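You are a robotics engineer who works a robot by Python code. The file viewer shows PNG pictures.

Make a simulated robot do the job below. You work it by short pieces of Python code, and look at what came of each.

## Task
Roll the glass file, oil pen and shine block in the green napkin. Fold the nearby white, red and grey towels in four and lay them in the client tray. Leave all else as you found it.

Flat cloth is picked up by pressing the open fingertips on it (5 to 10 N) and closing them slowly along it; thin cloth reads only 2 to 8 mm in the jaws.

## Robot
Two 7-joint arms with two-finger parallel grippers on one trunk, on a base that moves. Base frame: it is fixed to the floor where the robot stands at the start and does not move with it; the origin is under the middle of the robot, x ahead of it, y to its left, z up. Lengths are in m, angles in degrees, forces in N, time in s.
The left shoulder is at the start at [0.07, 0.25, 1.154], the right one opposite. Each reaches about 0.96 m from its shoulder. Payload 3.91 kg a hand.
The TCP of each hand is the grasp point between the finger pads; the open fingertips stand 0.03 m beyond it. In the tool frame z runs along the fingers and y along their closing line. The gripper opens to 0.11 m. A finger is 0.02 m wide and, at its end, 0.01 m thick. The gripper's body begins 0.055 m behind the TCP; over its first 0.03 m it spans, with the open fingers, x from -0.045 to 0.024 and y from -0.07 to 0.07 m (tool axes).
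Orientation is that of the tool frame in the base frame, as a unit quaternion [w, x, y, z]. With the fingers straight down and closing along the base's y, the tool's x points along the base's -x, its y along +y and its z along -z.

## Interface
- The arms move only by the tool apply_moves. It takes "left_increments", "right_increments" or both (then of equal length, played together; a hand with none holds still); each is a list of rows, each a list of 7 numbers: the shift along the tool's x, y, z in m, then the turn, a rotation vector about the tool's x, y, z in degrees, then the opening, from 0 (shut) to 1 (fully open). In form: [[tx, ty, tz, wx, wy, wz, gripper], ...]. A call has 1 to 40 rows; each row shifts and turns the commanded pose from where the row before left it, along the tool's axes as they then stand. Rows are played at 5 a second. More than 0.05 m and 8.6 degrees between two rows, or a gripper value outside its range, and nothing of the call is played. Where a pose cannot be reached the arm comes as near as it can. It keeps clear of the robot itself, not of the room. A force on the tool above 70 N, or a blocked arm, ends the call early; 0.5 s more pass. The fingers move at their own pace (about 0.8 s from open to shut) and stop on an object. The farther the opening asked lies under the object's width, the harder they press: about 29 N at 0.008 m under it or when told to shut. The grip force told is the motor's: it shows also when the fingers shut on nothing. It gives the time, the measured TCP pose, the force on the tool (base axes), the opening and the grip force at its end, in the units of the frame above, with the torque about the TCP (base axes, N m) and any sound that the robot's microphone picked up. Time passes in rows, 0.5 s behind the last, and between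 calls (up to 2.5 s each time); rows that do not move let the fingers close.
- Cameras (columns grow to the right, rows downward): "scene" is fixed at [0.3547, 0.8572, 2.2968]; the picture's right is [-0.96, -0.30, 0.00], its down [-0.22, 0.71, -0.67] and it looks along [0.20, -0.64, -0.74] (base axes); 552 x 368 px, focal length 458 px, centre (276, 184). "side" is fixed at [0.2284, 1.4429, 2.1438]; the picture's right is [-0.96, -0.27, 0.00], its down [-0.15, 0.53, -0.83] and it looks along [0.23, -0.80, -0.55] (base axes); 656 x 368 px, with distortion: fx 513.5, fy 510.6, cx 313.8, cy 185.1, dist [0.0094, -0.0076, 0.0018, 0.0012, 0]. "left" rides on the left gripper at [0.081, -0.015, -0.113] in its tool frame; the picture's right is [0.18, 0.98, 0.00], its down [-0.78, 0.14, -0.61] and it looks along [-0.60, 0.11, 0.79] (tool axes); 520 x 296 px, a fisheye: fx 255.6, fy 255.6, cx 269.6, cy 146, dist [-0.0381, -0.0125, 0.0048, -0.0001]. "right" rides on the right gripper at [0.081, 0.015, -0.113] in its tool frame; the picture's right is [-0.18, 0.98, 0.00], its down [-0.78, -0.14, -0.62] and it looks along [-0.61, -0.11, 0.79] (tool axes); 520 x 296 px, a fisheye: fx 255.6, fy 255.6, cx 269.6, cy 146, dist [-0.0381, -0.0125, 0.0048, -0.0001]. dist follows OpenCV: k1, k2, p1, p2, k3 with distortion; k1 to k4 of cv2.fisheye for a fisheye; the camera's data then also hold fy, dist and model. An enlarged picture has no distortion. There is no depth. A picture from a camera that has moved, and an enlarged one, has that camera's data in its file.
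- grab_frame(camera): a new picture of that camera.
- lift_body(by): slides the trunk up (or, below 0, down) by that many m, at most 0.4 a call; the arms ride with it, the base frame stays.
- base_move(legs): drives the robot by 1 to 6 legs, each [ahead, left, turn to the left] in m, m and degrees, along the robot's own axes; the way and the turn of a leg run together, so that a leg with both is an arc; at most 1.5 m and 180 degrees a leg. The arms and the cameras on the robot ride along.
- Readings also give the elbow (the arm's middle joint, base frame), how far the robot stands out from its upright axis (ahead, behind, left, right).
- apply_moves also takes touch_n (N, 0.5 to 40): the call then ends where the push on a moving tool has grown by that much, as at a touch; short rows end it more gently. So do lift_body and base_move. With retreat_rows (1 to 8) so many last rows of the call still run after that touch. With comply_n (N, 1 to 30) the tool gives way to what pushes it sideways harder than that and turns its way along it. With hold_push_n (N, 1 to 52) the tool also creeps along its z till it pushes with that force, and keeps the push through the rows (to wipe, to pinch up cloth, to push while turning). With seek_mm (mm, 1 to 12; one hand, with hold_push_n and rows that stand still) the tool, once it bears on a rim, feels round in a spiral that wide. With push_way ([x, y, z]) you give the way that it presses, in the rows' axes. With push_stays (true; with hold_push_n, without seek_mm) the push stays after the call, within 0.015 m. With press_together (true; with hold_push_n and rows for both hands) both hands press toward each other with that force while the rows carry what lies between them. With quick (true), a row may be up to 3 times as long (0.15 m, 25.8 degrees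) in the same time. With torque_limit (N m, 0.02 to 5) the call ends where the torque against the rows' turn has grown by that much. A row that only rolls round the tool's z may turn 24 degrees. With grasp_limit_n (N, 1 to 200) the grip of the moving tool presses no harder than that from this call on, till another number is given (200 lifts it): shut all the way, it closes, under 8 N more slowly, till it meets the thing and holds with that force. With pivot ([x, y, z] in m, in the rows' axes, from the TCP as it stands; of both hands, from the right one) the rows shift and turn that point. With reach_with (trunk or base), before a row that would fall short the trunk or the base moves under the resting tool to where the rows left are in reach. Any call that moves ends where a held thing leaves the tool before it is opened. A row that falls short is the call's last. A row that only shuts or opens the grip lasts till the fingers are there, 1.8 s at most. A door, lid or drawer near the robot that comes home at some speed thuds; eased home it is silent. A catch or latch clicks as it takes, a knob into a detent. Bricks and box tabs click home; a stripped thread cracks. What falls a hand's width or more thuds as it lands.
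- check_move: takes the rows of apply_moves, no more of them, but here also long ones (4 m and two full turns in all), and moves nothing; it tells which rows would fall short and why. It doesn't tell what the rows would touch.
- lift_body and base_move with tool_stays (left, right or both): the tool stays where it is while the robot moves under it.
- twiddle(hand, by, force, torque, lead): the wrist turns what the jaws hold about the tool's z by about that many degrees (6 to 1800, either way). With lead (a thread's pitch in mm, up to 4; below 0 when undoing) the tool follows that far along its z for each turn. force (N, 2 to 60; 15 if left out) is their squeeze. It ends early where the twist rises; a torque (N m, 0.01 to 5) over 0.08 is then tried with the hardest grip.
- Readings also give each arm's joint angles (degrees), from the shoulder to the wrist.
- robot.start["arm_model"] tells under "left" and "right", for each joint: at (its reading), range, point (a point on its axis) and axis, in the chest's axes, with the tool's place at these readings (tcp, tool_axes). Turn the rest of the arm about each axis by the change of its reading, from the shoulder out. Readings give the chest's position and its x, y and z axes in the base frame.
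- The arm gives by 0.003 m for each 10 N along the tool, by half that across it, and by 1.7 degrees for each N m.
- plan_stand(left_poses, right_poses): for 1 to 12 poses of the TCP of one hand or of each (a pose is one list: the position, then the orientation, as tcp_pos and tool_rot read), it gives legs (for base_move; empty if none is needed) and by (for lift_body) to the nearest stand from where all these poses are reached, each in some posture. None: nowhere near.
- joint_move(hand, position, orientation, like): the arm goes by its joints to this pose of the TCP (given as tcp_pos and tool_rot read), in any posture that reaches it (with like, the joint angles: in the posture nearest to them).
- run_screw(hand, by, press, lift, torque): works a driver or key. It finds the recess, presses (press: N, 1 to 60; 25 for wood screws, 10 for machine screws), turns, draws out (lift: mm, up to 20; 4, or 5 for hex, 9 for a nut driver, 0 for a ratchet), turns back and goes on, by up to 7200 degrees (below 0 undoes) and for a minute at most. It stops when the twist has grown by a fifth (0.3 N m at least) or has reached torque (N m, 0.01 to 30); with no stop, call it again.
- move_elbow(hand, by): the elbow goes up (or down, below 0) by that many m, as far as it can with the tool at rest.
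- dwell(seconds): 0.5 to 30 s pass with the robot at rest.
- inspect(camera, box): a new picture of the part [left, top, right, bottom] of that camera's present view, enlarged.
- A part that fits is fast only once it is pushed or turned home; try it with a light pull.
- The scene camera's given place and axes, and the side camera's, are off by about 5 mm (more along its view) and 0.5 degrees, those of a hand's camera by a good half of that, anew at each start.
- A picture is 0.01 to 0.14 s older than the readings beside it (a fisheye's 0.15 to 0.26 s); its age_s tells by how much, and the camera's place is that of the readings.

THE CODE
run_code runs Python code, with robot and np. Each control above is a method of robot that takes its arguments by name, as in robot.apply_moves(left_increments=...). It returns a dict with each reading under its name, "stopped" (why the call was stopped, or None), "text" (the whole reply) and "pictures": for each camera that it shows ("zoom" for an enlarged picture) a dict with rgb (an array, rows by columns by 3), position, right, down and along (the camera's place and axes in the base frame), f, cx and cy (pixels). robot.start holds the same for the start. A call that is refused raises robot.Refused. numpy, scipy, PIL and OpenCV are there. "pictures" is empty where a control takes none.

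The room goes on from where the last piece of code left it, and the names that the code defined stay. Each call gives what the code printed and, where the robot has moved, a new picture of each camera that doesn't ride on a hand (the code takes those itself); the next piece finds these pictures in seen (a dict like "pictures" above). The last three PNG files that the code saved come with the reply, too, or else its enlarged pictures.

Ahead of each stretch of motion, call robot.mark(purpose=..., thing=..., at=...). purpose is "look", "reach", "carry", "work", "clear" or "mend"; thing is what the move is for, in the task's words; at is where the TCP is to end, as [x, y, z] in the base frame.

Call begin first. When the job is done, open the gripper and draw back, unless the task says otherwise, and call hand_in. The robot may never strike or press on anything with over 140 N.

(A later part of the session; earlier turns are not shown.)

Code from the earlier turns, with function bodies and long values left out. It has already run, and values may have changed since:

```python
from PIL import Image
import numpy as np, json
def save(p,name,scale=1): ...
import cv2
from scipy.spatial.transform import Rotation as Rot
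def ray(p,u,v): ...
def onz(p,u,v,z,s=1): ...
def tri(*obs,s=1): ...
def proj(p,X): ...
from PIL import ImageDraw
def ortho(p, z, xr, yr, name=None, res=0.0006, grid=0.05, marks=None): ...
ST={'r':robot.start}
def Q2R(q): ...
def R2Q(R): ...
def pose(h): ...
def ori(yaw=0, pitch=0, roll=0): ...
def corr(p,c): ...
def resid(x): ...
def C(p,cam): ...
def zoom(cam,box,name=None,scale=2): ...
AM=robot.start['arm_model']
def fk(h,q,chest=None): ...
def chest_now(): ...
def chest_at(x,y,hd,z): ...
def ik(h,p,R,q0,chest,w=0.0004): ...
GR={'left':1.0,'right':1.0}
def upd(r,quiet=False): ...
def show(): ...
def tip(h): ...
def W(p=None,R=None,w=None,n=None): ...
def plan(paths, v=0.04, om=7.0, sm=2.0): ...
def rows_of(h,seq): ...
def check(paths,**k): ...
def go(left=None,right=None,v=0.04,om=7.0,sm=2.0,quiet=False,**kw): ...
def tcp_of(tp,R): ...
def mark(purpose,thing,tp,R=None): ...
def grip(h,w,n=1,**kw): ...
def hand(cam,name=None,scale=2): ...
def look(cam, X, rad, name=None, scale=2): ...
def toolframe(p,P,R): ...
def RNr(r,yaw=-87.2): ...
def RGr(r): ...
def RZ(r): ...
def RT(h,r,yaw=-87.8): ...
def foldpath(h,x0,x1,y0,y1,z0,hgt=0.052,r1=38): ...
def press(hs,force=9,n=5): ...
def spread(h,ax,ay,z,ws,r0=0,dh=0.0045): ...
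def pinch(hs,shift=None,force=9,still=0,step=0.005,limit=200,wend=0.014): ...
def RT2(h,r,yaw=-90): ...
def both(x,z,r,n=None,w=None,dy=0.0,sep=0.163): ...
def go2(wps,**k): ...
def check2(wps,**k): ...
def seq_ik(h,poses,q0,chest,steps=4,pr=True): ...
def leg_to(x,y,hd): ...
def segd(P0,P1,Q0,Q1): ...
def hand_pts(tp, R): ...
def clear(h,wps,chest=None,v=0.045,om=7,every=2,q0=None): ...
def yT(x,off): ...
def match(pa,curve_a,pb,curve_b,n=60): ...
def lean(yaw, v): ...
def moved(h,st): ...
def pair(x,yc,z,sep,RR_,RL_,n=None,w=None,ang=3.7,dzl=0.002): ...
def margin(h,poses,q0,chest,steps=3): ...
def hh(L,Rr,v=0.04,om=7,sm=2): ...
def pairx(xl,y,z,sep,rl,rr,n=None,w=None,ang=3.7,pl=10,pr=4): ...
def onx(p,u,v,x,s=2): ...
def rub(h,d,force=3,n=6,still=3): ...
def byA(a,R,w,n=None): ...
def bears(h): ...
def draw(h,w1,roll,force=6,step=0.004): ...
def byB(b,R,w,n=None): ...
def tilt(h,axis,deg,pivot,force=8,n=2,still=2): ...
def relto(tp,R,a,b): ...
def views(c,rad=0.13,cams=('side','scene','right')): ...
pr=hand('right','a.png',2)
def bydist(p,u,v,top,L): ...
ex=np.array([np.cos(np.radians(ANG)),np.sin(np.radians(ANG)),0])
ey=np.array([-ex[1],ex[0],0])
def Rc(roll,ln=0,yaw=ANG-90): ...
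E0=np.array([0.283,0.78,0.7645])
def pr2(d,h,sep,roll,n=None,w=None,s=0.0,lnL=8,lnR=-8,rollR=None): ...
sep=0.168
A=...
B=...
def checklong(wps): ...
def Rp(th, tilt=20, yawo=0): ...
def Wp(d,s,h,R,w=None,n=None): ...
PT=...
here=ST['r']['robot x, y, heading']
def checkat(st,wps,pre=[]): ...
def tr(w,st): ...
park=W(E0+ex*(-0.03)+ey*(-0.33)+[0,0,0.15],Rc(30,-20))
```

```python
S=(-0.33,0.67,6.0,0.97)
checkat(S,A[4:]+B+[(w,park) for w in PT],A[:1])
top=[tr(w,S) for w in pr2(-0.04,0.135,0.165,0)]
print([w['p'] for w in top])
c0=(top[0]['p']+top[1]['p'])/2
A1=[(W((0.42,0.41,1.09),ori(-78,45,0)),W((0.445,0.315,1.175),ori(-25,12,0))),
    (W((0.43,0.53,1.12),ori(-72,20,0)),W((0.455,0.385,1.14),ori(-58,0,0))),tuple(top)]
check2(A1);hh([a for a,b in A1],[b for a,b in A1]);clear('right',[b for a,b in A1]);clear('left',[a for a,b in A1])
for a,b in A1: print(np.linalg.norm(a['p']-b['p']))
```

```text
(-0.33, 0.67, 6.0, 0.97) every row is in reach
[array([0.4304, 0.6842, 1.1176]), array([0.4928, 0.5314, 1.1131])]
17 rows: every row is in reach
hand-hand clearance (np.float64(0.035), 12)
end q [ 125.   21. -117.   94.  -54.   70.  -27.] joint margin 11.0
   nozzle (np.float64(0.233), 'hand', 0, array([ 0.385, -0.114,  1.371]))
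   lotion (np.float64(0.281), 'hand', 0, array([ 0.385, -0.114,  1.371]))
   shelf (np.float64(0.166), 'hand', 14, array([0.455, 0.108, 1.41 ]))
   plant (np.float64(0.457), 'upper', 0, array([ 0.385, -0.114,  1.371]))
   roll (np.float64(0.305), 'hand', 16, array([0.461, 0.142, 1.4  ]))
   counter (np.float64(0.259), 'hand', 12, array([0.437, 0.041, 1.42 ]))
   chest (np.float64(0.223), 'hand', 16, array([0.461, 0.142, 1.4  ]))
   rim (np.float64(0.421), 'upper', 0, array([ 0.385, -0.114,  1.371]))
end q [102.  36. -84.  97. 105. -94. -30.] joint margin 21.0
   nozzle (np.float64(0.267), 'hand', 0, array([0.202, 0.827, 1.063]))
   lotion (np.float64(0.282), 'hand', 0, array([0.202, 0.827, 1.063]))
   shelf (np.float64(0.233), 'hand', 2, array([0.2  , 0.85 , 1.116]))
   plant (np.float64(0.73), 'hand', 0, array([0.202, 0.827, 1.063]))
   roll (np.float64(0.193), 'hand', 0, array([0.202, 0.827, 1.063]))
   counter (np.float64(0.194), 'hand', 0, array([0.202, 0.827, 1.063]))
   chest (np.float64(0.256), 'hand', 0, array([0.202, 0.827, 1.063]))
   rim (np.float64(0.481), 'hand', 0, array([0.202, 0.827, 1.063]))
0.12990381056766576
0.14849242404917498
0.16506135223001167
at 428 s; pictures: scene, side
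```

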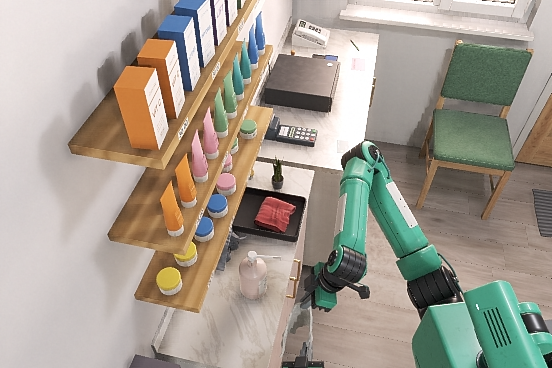

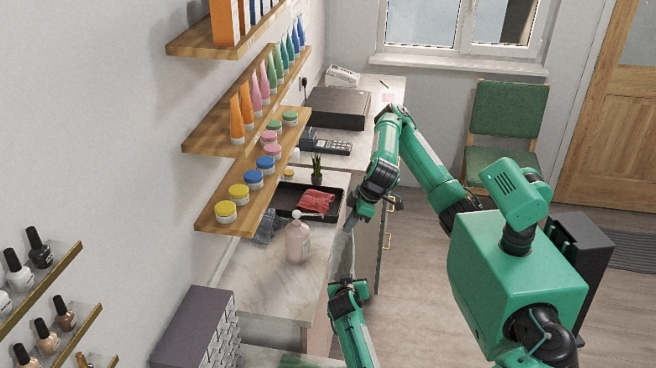

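```python
A1=[(W((0.42,0.41,1.09),ori(-78,48,0)),W((0.445,0.315,1.175),ori(-25,10,0))),
    (W((0.43,0.535,1.115),ori(-72,24,0)),W((0.455,0.385,1.14),ori(-58,-6,0))),tuple(top)]
mark('mend','white towel',top[0]['p'],top[0]['R'])
go2(A1,v=0.035)
hand('left','a.png',2);hand('right','b.png',2)
look('side',c0-[0,0,0.08],0.15,'c.png',2)
```

```text
t 432.5 stopped None base [-0.0478, 0.3241, 24.5] chest z 1.1882
left tip [0.4299 0.6837 1.1177] z [ 0.05 -0.13 -0.99] y [0.93 0.38 0.  ] F [1.1, -1.1, -0.1] w 0.0029 gf 29.4 q [102.3, 36.2, -84.4, 97.4, 105.5, -94.3, -29.0] elb [0.1168, 0.918, 1.2619]
right tip [0.4924 0.5318 1.113 ] z [-0.06  0.13 -0.99] y [0.92 0.39 0.  ] F [-0.4, 1.5, -0.3] w 0.0035 gf 9.4 q [126.1, 21.4, -117.0, 94.7, -53.3, 69.9, -27.8] elb [0.4572, 0.139, 1.404]
  > left joints allow a turn about the tool's z of: [140.0, -230.0]
  > right joints allow a turn about the tool's z of: [220.0, -150.0]
at 433 s; pictures: scene, side, a.png, b.png, c.png
```

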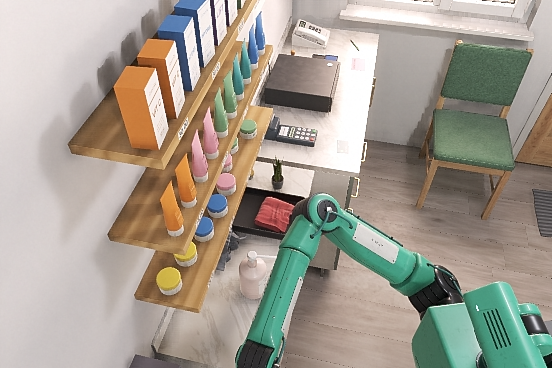

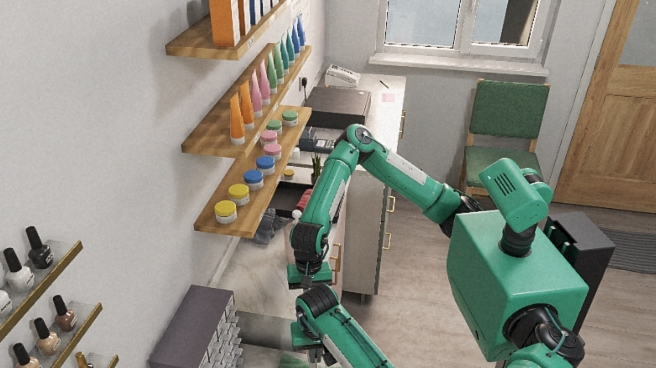

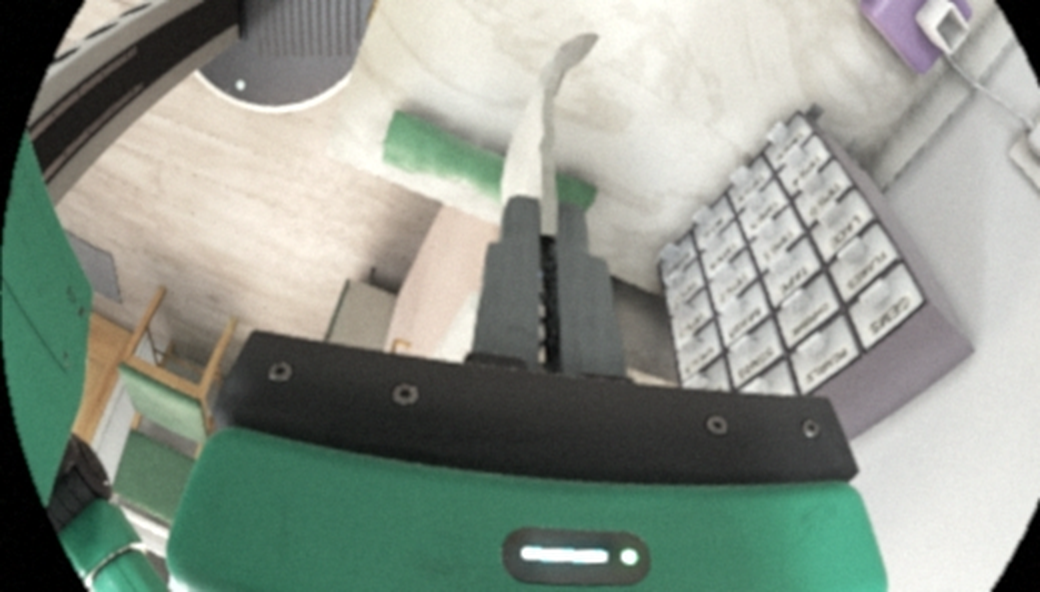

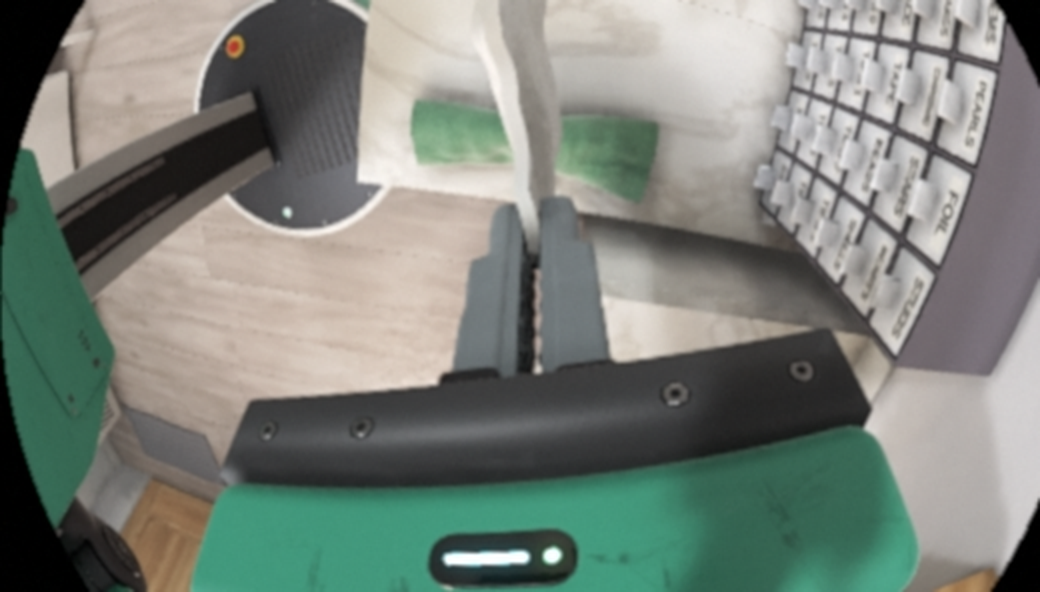

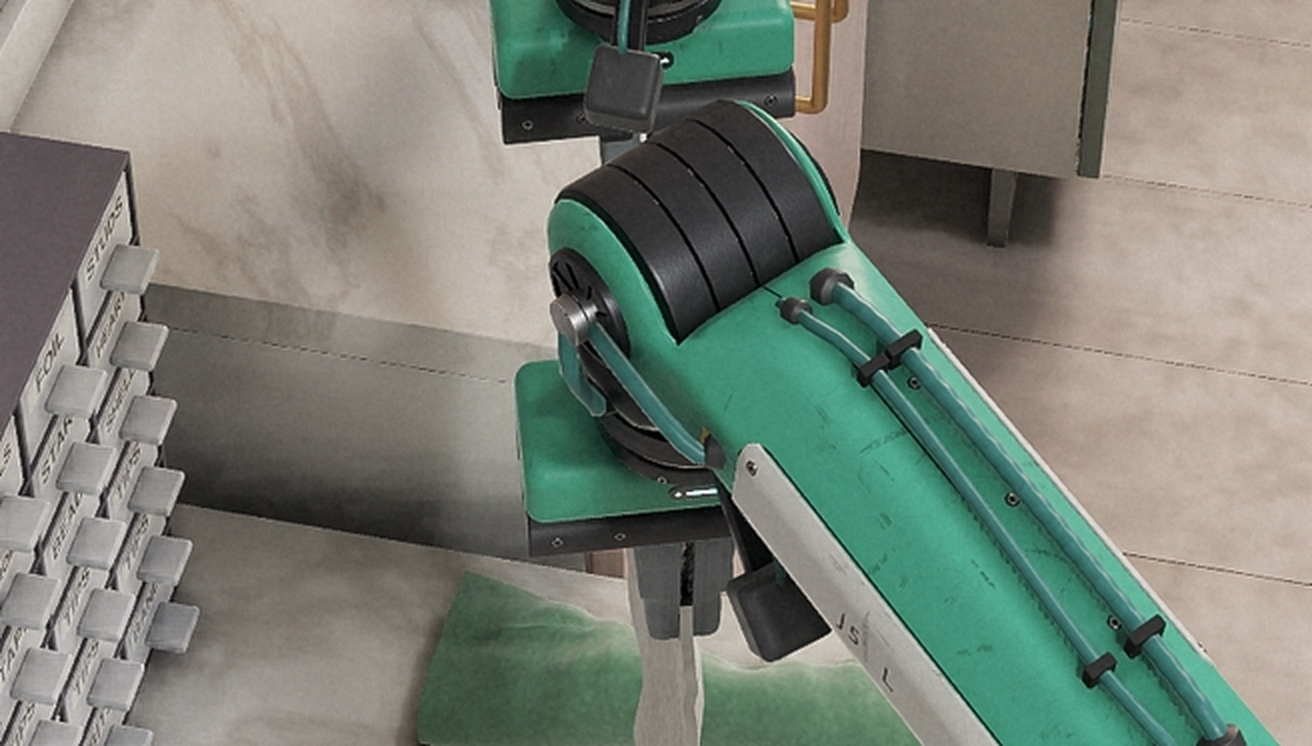

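```python
mark('mend','white towel',pr2(-0.04,0.355,0.165,0)[0]['p'],Rc(0,8))
r=robot.base_move(legs=[leg_to(*S[:3])]);upd(r)
pl=hand('left','a.png',2);prr=hand('right','b.png',2)
```

```text
t 436.5 stopped None base [-0.3344, 0.6723, 6.1] chest z 1.1883
left tip [0.2324 0.8615 1.1182] z [ 0.01 -0.14 -0.99] y [1.   0.07 0.  ] F [0.8, -0.5, -0.1] w 0.0029 gf 29.4 q [102.3, 36.2, -84.4, 97.4, 105.4, -94.3, -28.8] elb [0.0091, 1.1819, 1.2619]
right tip [0.2433 0.6975 1.1131] z [-0.01  0.14 -0.99] y [ 1.    0.07 -0.  ] F [0.3, 0.5, -0.1] w 0.0035 gf 9.9 q [126.2, 21.4, -117.1, 94.7, -53.3, 69.8, -27.3] elb [0.0858, 0.335, 1.4049]
at 437 s; pictures: scene, side, a.png, b.png
```

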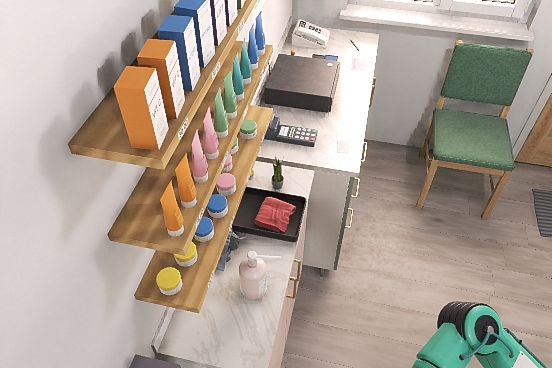

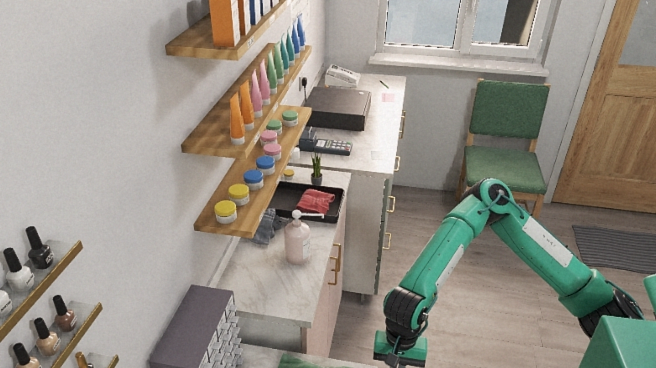

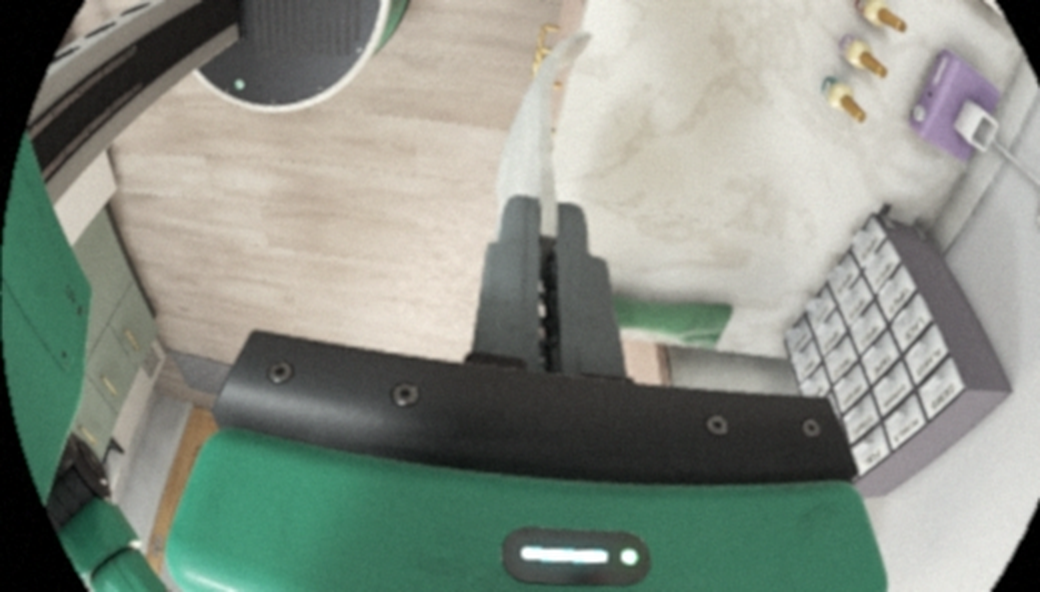

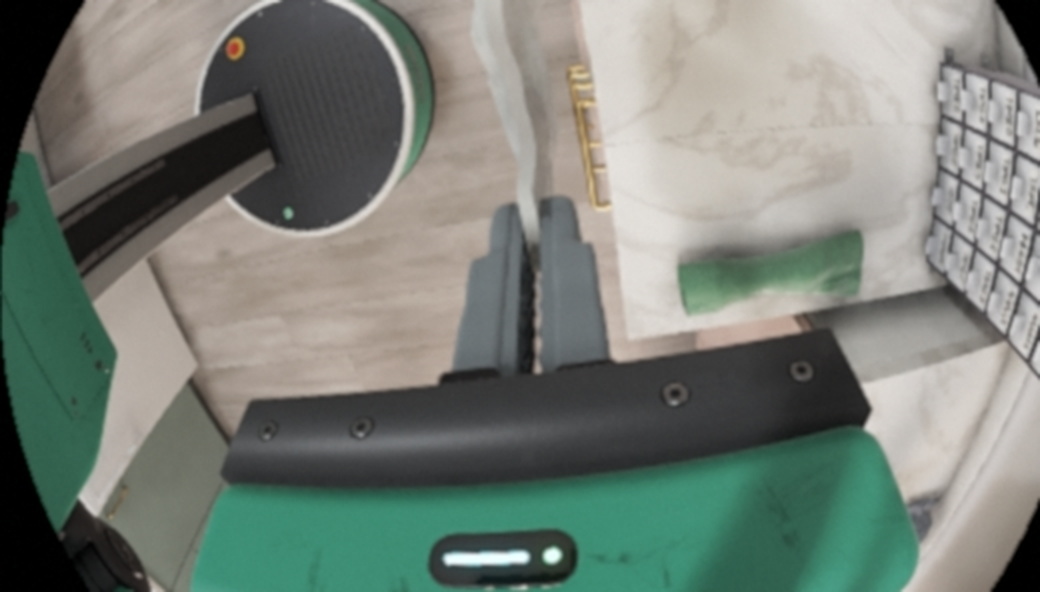

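```python
ortho(pl,0.762,(0.15,0.45),(0.55,1.05),'c.png',res=0.0005,grid=0.05)
mark('mend','white towel',tip('left')-[0,0,0.22],Rc(0,8))
r=robot.lift_body(by=-0.22);upd(r)
pl=hand('left','a.png',2);prr=hand('right','b.png',2)
```

```text
t 440.8 stopped None base [-0.3343, 0.6723, 6.1] chest z 0.9691
left tip [0.2321 0.8609 0.8991] z [ 0.01 -0.14 -0.99] y [1.   0.07 0.  ] F [0.7, -0.4, -0.2] w 0.0029 gf 28.8 q [102.2, 36.2, -84.2, 97.3, 105.3, -94.4, -28.8] elb [0.0102, 1.1821, 1.0421]
right tip [0.2436 0.6973 0.8936] z [-0.01  0.14 -0.99] y [ 1.    0.07 -0.  ] F [0.1, 0.1, 0.4] w 0.0035 gf 9.5 q [126.0, 21.3, -117.0, 94.5, -53.3, 69.9, -27.4] elb [0.086, 0.336, 1.1851]
at 441 s; pictures: scene, side, c.png, a.png, b.png
```

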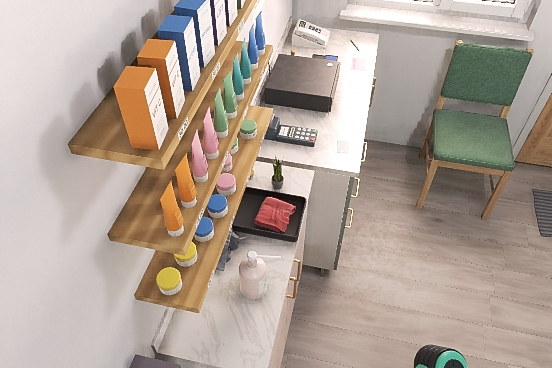

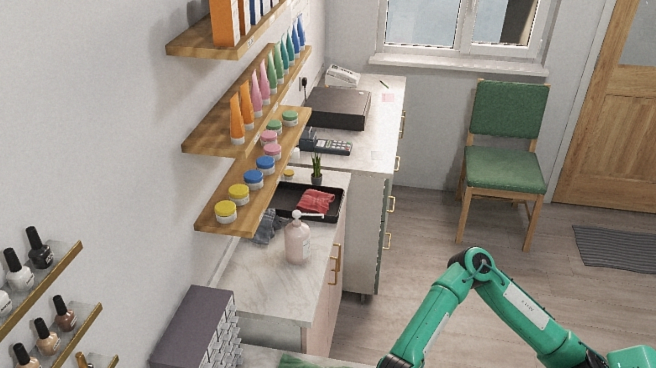

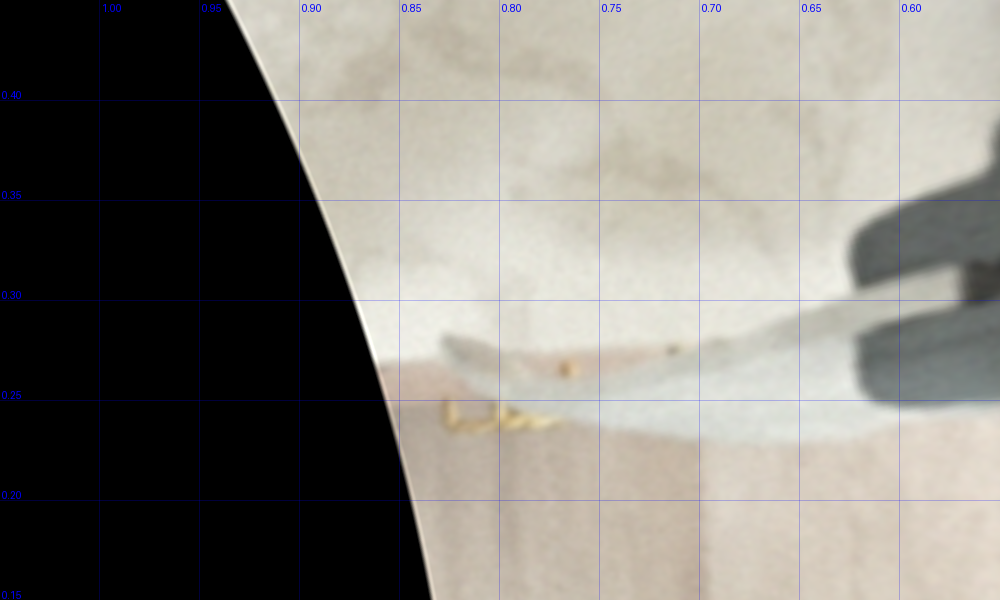

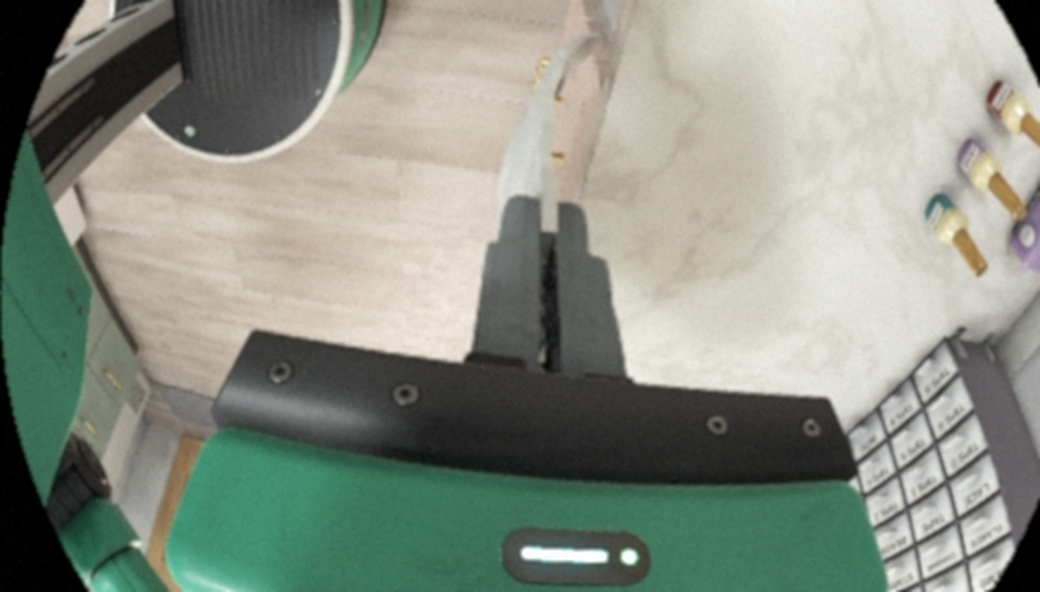

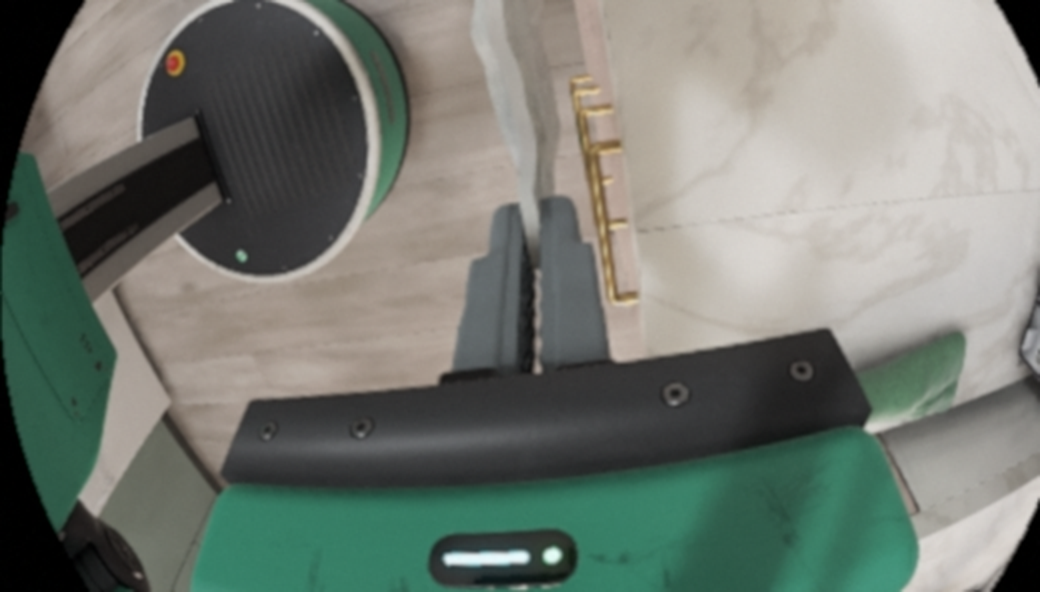

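```python
zl=look('left',[0.275,0.82,0.76],0.12,'c.png',2)
ortho(zl,0.7645,(0.20,0.36),(0.66,0.95),'a.png',res=0.0003,grid=0.02)
zr=look('right',[0.285,0.68,0.76],0.12,None,2)
ortho(zr,0.760,(0.22,0.38),(0.55,0.80),'b.png',res=0.0003,grid=0.02)
```

```text
at 441 s; pictures: c.png, a.png, b.png
```

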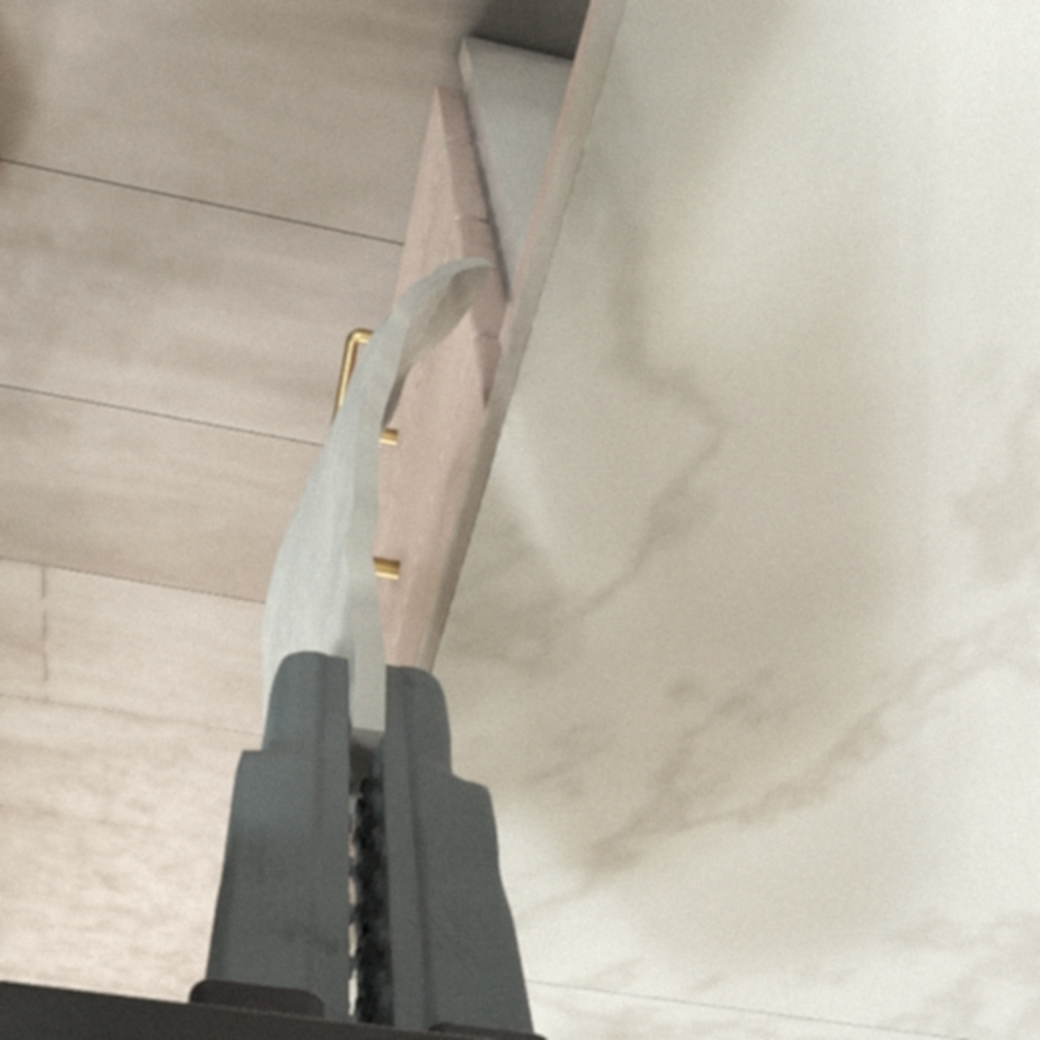

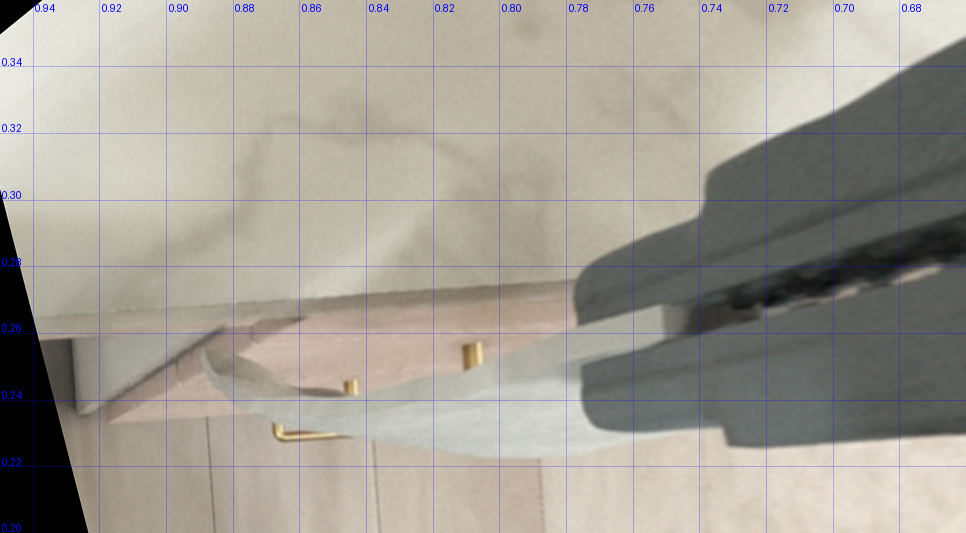

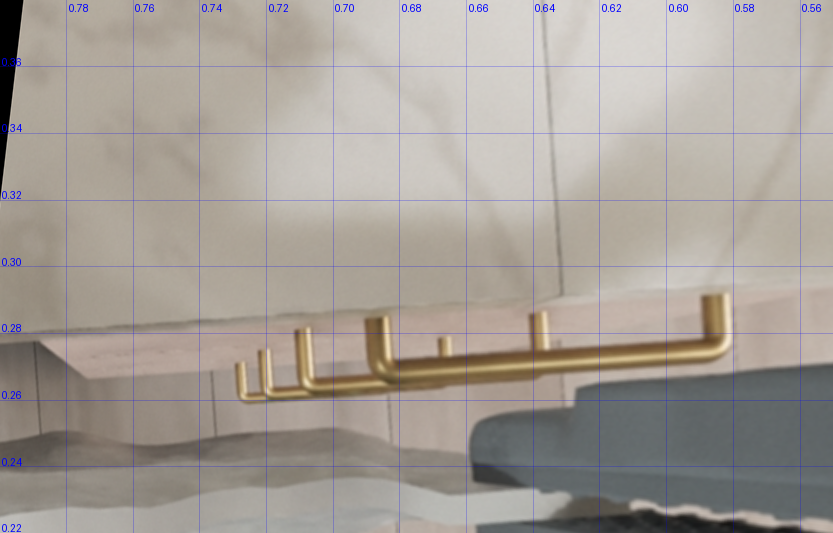

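```python
E0=np.array([0.277,0.78,0.7645]);ANG=3.9;ex=np.array([np.cos(np.radians(ANG)),np.sin(np.radians(ANG)),0]);ey=np.array([-ex[1],ex[0],0])
def Rc(roll,ln=0,yaw=None): return ori(ANG-90 if yaw is None else yaw,0,roll)*Rot.from_euler('y',-ln,degrees=True)
sep=0.1655
def tf(X):
    d=np.array(X)-E0;return np.array([d@ex,d@ey,d[2]]).round(4)
D1=[pr2(0.035,0.122,sep,-6),pr2(0.10,0.085,sep,-10)]
check2(D1,v=0.02)
mark('mend','white towel',D1[-1][0]['p'],D1[-1][0]['R'])
go2(D1,v=0.018)
zl=look('left',[0.28,0.86,0.77],0.1,'a.png',2)
zr=look('right',[0.29,0.70,0.77],0.1,'b.png',2)
```

```text
10 rows: every row is in reach
t 443.5 stopped None base [-0.3343, 0.6723, 6.1] chest z 0.9686
left tip [0.3711 0.8695 0.8485] z [-0.16 -0.15 -0.98] y [ 0.98  0.07 -0.17] F [0.7, -0.7, 0.2] w 0.0029 gf 29.4 q [96.7, 18.4, -86.8, 55.7, 104.6, -100.9, -51.8] elb [0.078, 1.076, 1.0151]
right tip [0.383  0.7038 0.845 ] z [-0.18  0.13 -0.98] y [ 0.98  0.07 -0.17] F [0.2, 0.8, -0.3] w 0.0035 gf 10.0 q [109.3, 9.0, -116.0, 53.7, -48.8, 86.1, -49.6] elb [0.1431, 0.4269, 1.0919]
  > left joints allow a turn about the tool's z of: [120.0, -230.0]
  > right joints allow a turn about the tool's z of: [230.0, -120.0]
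at 444 s; pictures: scene, side, a.png, b.png
```

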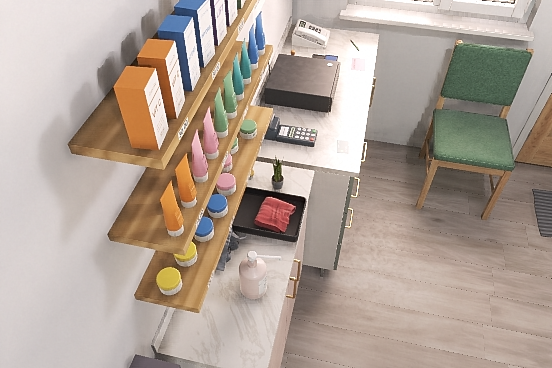

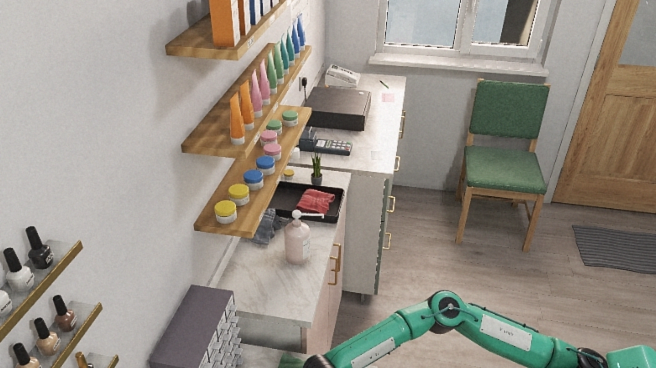

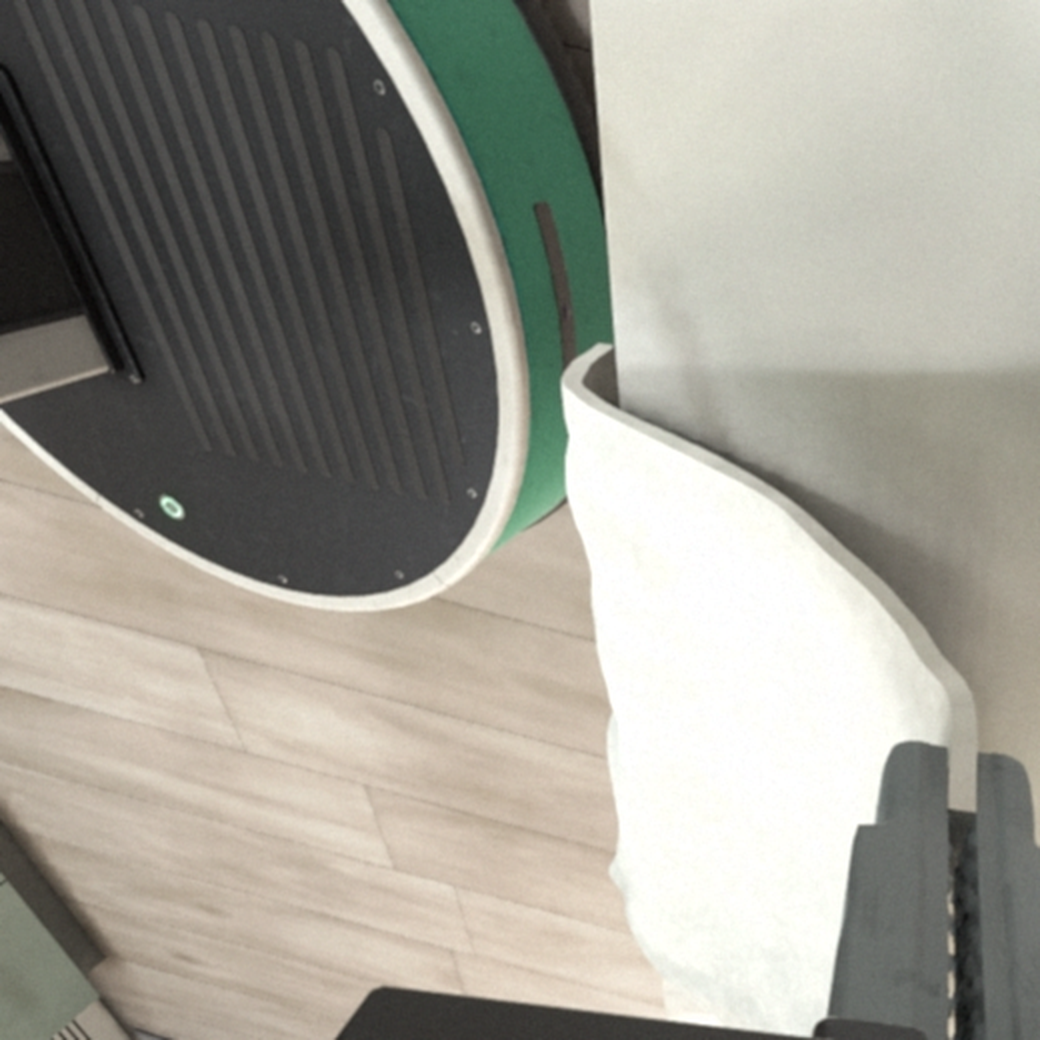

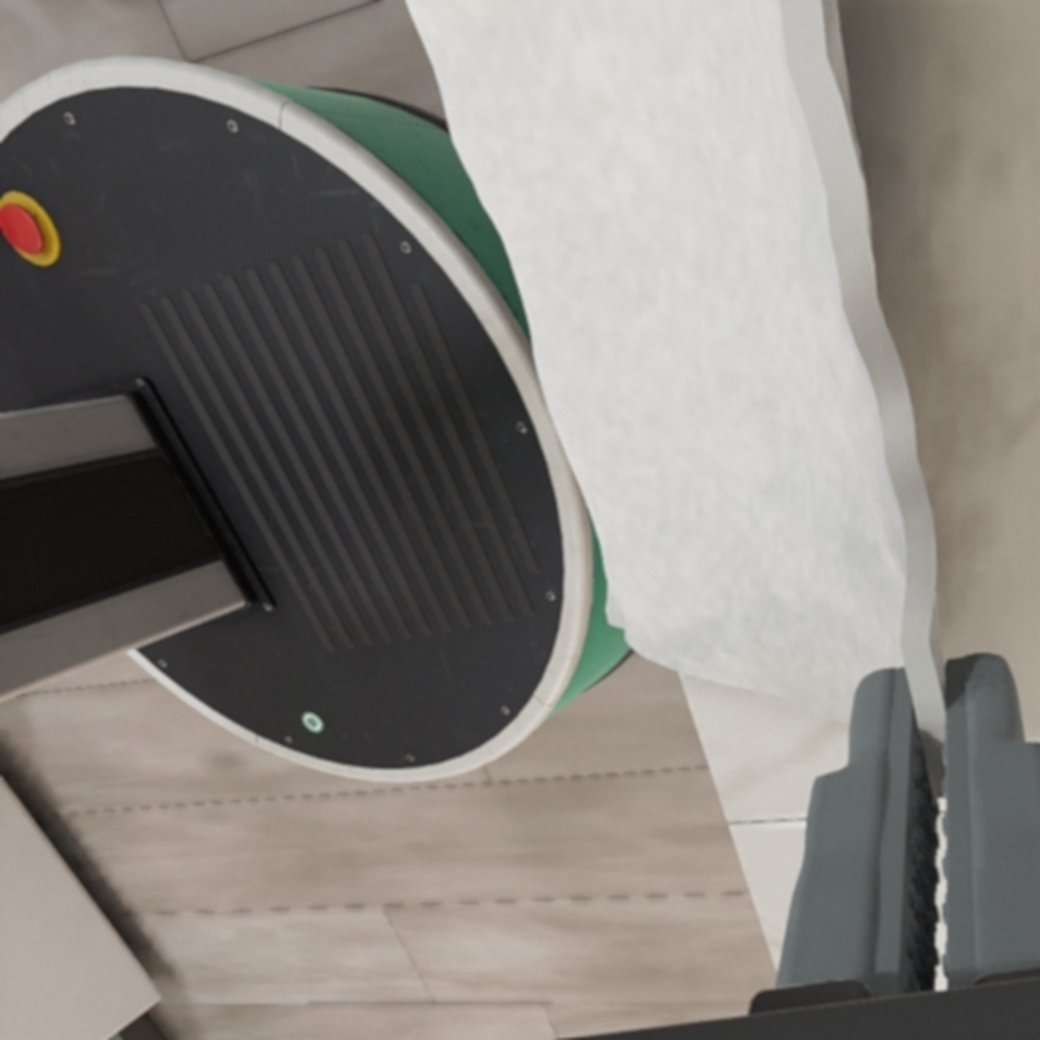

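```python
go2([pr2(0.124,0.07,sep,-10)],v=0.012,sm=1.5)
zl=look('left',[0.30,0.86,0.77],0.1,'a.png',2)
zr=look('right',[0.30,0.70,0.77],0.1,'b.png',2)
def ortho2(z,items,name,dr=(-0.06,0.14),sr=(-0.15,0.15),res=0.0003,grid=0.02):
    # picture in the table's frame: up = away from the edge, left = +s; items: (picture, z offset)
    H=int((dr[1]-dr[0])/res);Wd=int((sr[1]-sr[0])/res);ds=dr[1]-(np.arange(H)+.5)*res;ss=sr[1]-(np.arange(Wd)+.5)*res
    DD,SS=np.meshgrid(ds,ss,indexing='ij');ims=[]
    for p,dz in items:
        X=E0+DD.reshape(-1,1)*ex+SS.reshape(-1,1)*ey+[0,0,z+dz]
        uv=np.clip(proj(p,X),-1e4,1e4).astype(np.float32)
        I=Image.fromarray(cv2.remap(p['rgb'].astype(np.uint8),uv[:,0].reshape(H,Wd),uv[:,1].reshape(H,Wd),cv2.INTER_CUBIC));D=ImageDraw.Draw(I,'RGBA')
        for d in np.arange(np.ceil(dr[0]/grid)*grid,dr[1],grid):
            r_=(dr[1]-d)/res;D.line([(0,r_),(Wd,r_)],fill=(0,0,255,70));D.text((2,r_-11),'%.2f'%d,fill=(255,0,0,255))
        for s_ in np.arange(np.ceil(sr[0]/grid)*grid,sr[1],grid):
            c_=(sr[1]-s_)/res;D.line([(c_,0),(c_,H)],fill=(0,0,255,70));D.text((c_+2,2),'%.2f'%s_,fill=(255,0,0,255))
        ims.append(np.array(I))
    Image.fromarray(np.vstack(ims)).save(name)
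ortho2(0.002,[(zl,0),(zr,-0.0045)],'c.png',dr=(-0.06,0.10))
```

```text
t 444.9 stopped None base [-0.3343, 0.6723, 6.1] chest z 0.9686
left tip [0.3958 0.8704 0.8346] z [-0.16 -0.15 -0.97] y [ 0.98  0.06 -0.17] F [0.4, 0.1, -0.1] w 0.0029 gf 29.6 q [95.7, 14.3, -87.1, 46.7, 103.1, -101.0, -57.4] elb [0.0879, 1.0478, 1.009]
right tip [0.4058 0.7063 0.8296] z [-0.18  0.13 -0.98] y [ 0.98  0.06 -0.17] F [0.1, -0.2, -0.3] w 0.0035 gf 9.8 q [106.2, 5.8, -116.1, 45.5, -49.2, 87.9, -53.0] elb [0.149, 0.449, 1.0721]
  > left joints allow a turn about the tool's z of: [110.0, -230.0]
  > right joints allow a turn about the tool's z of: [230.0, -120.0]
at 445 s; pictures: scene, side, a.png, b.png, c.png
```

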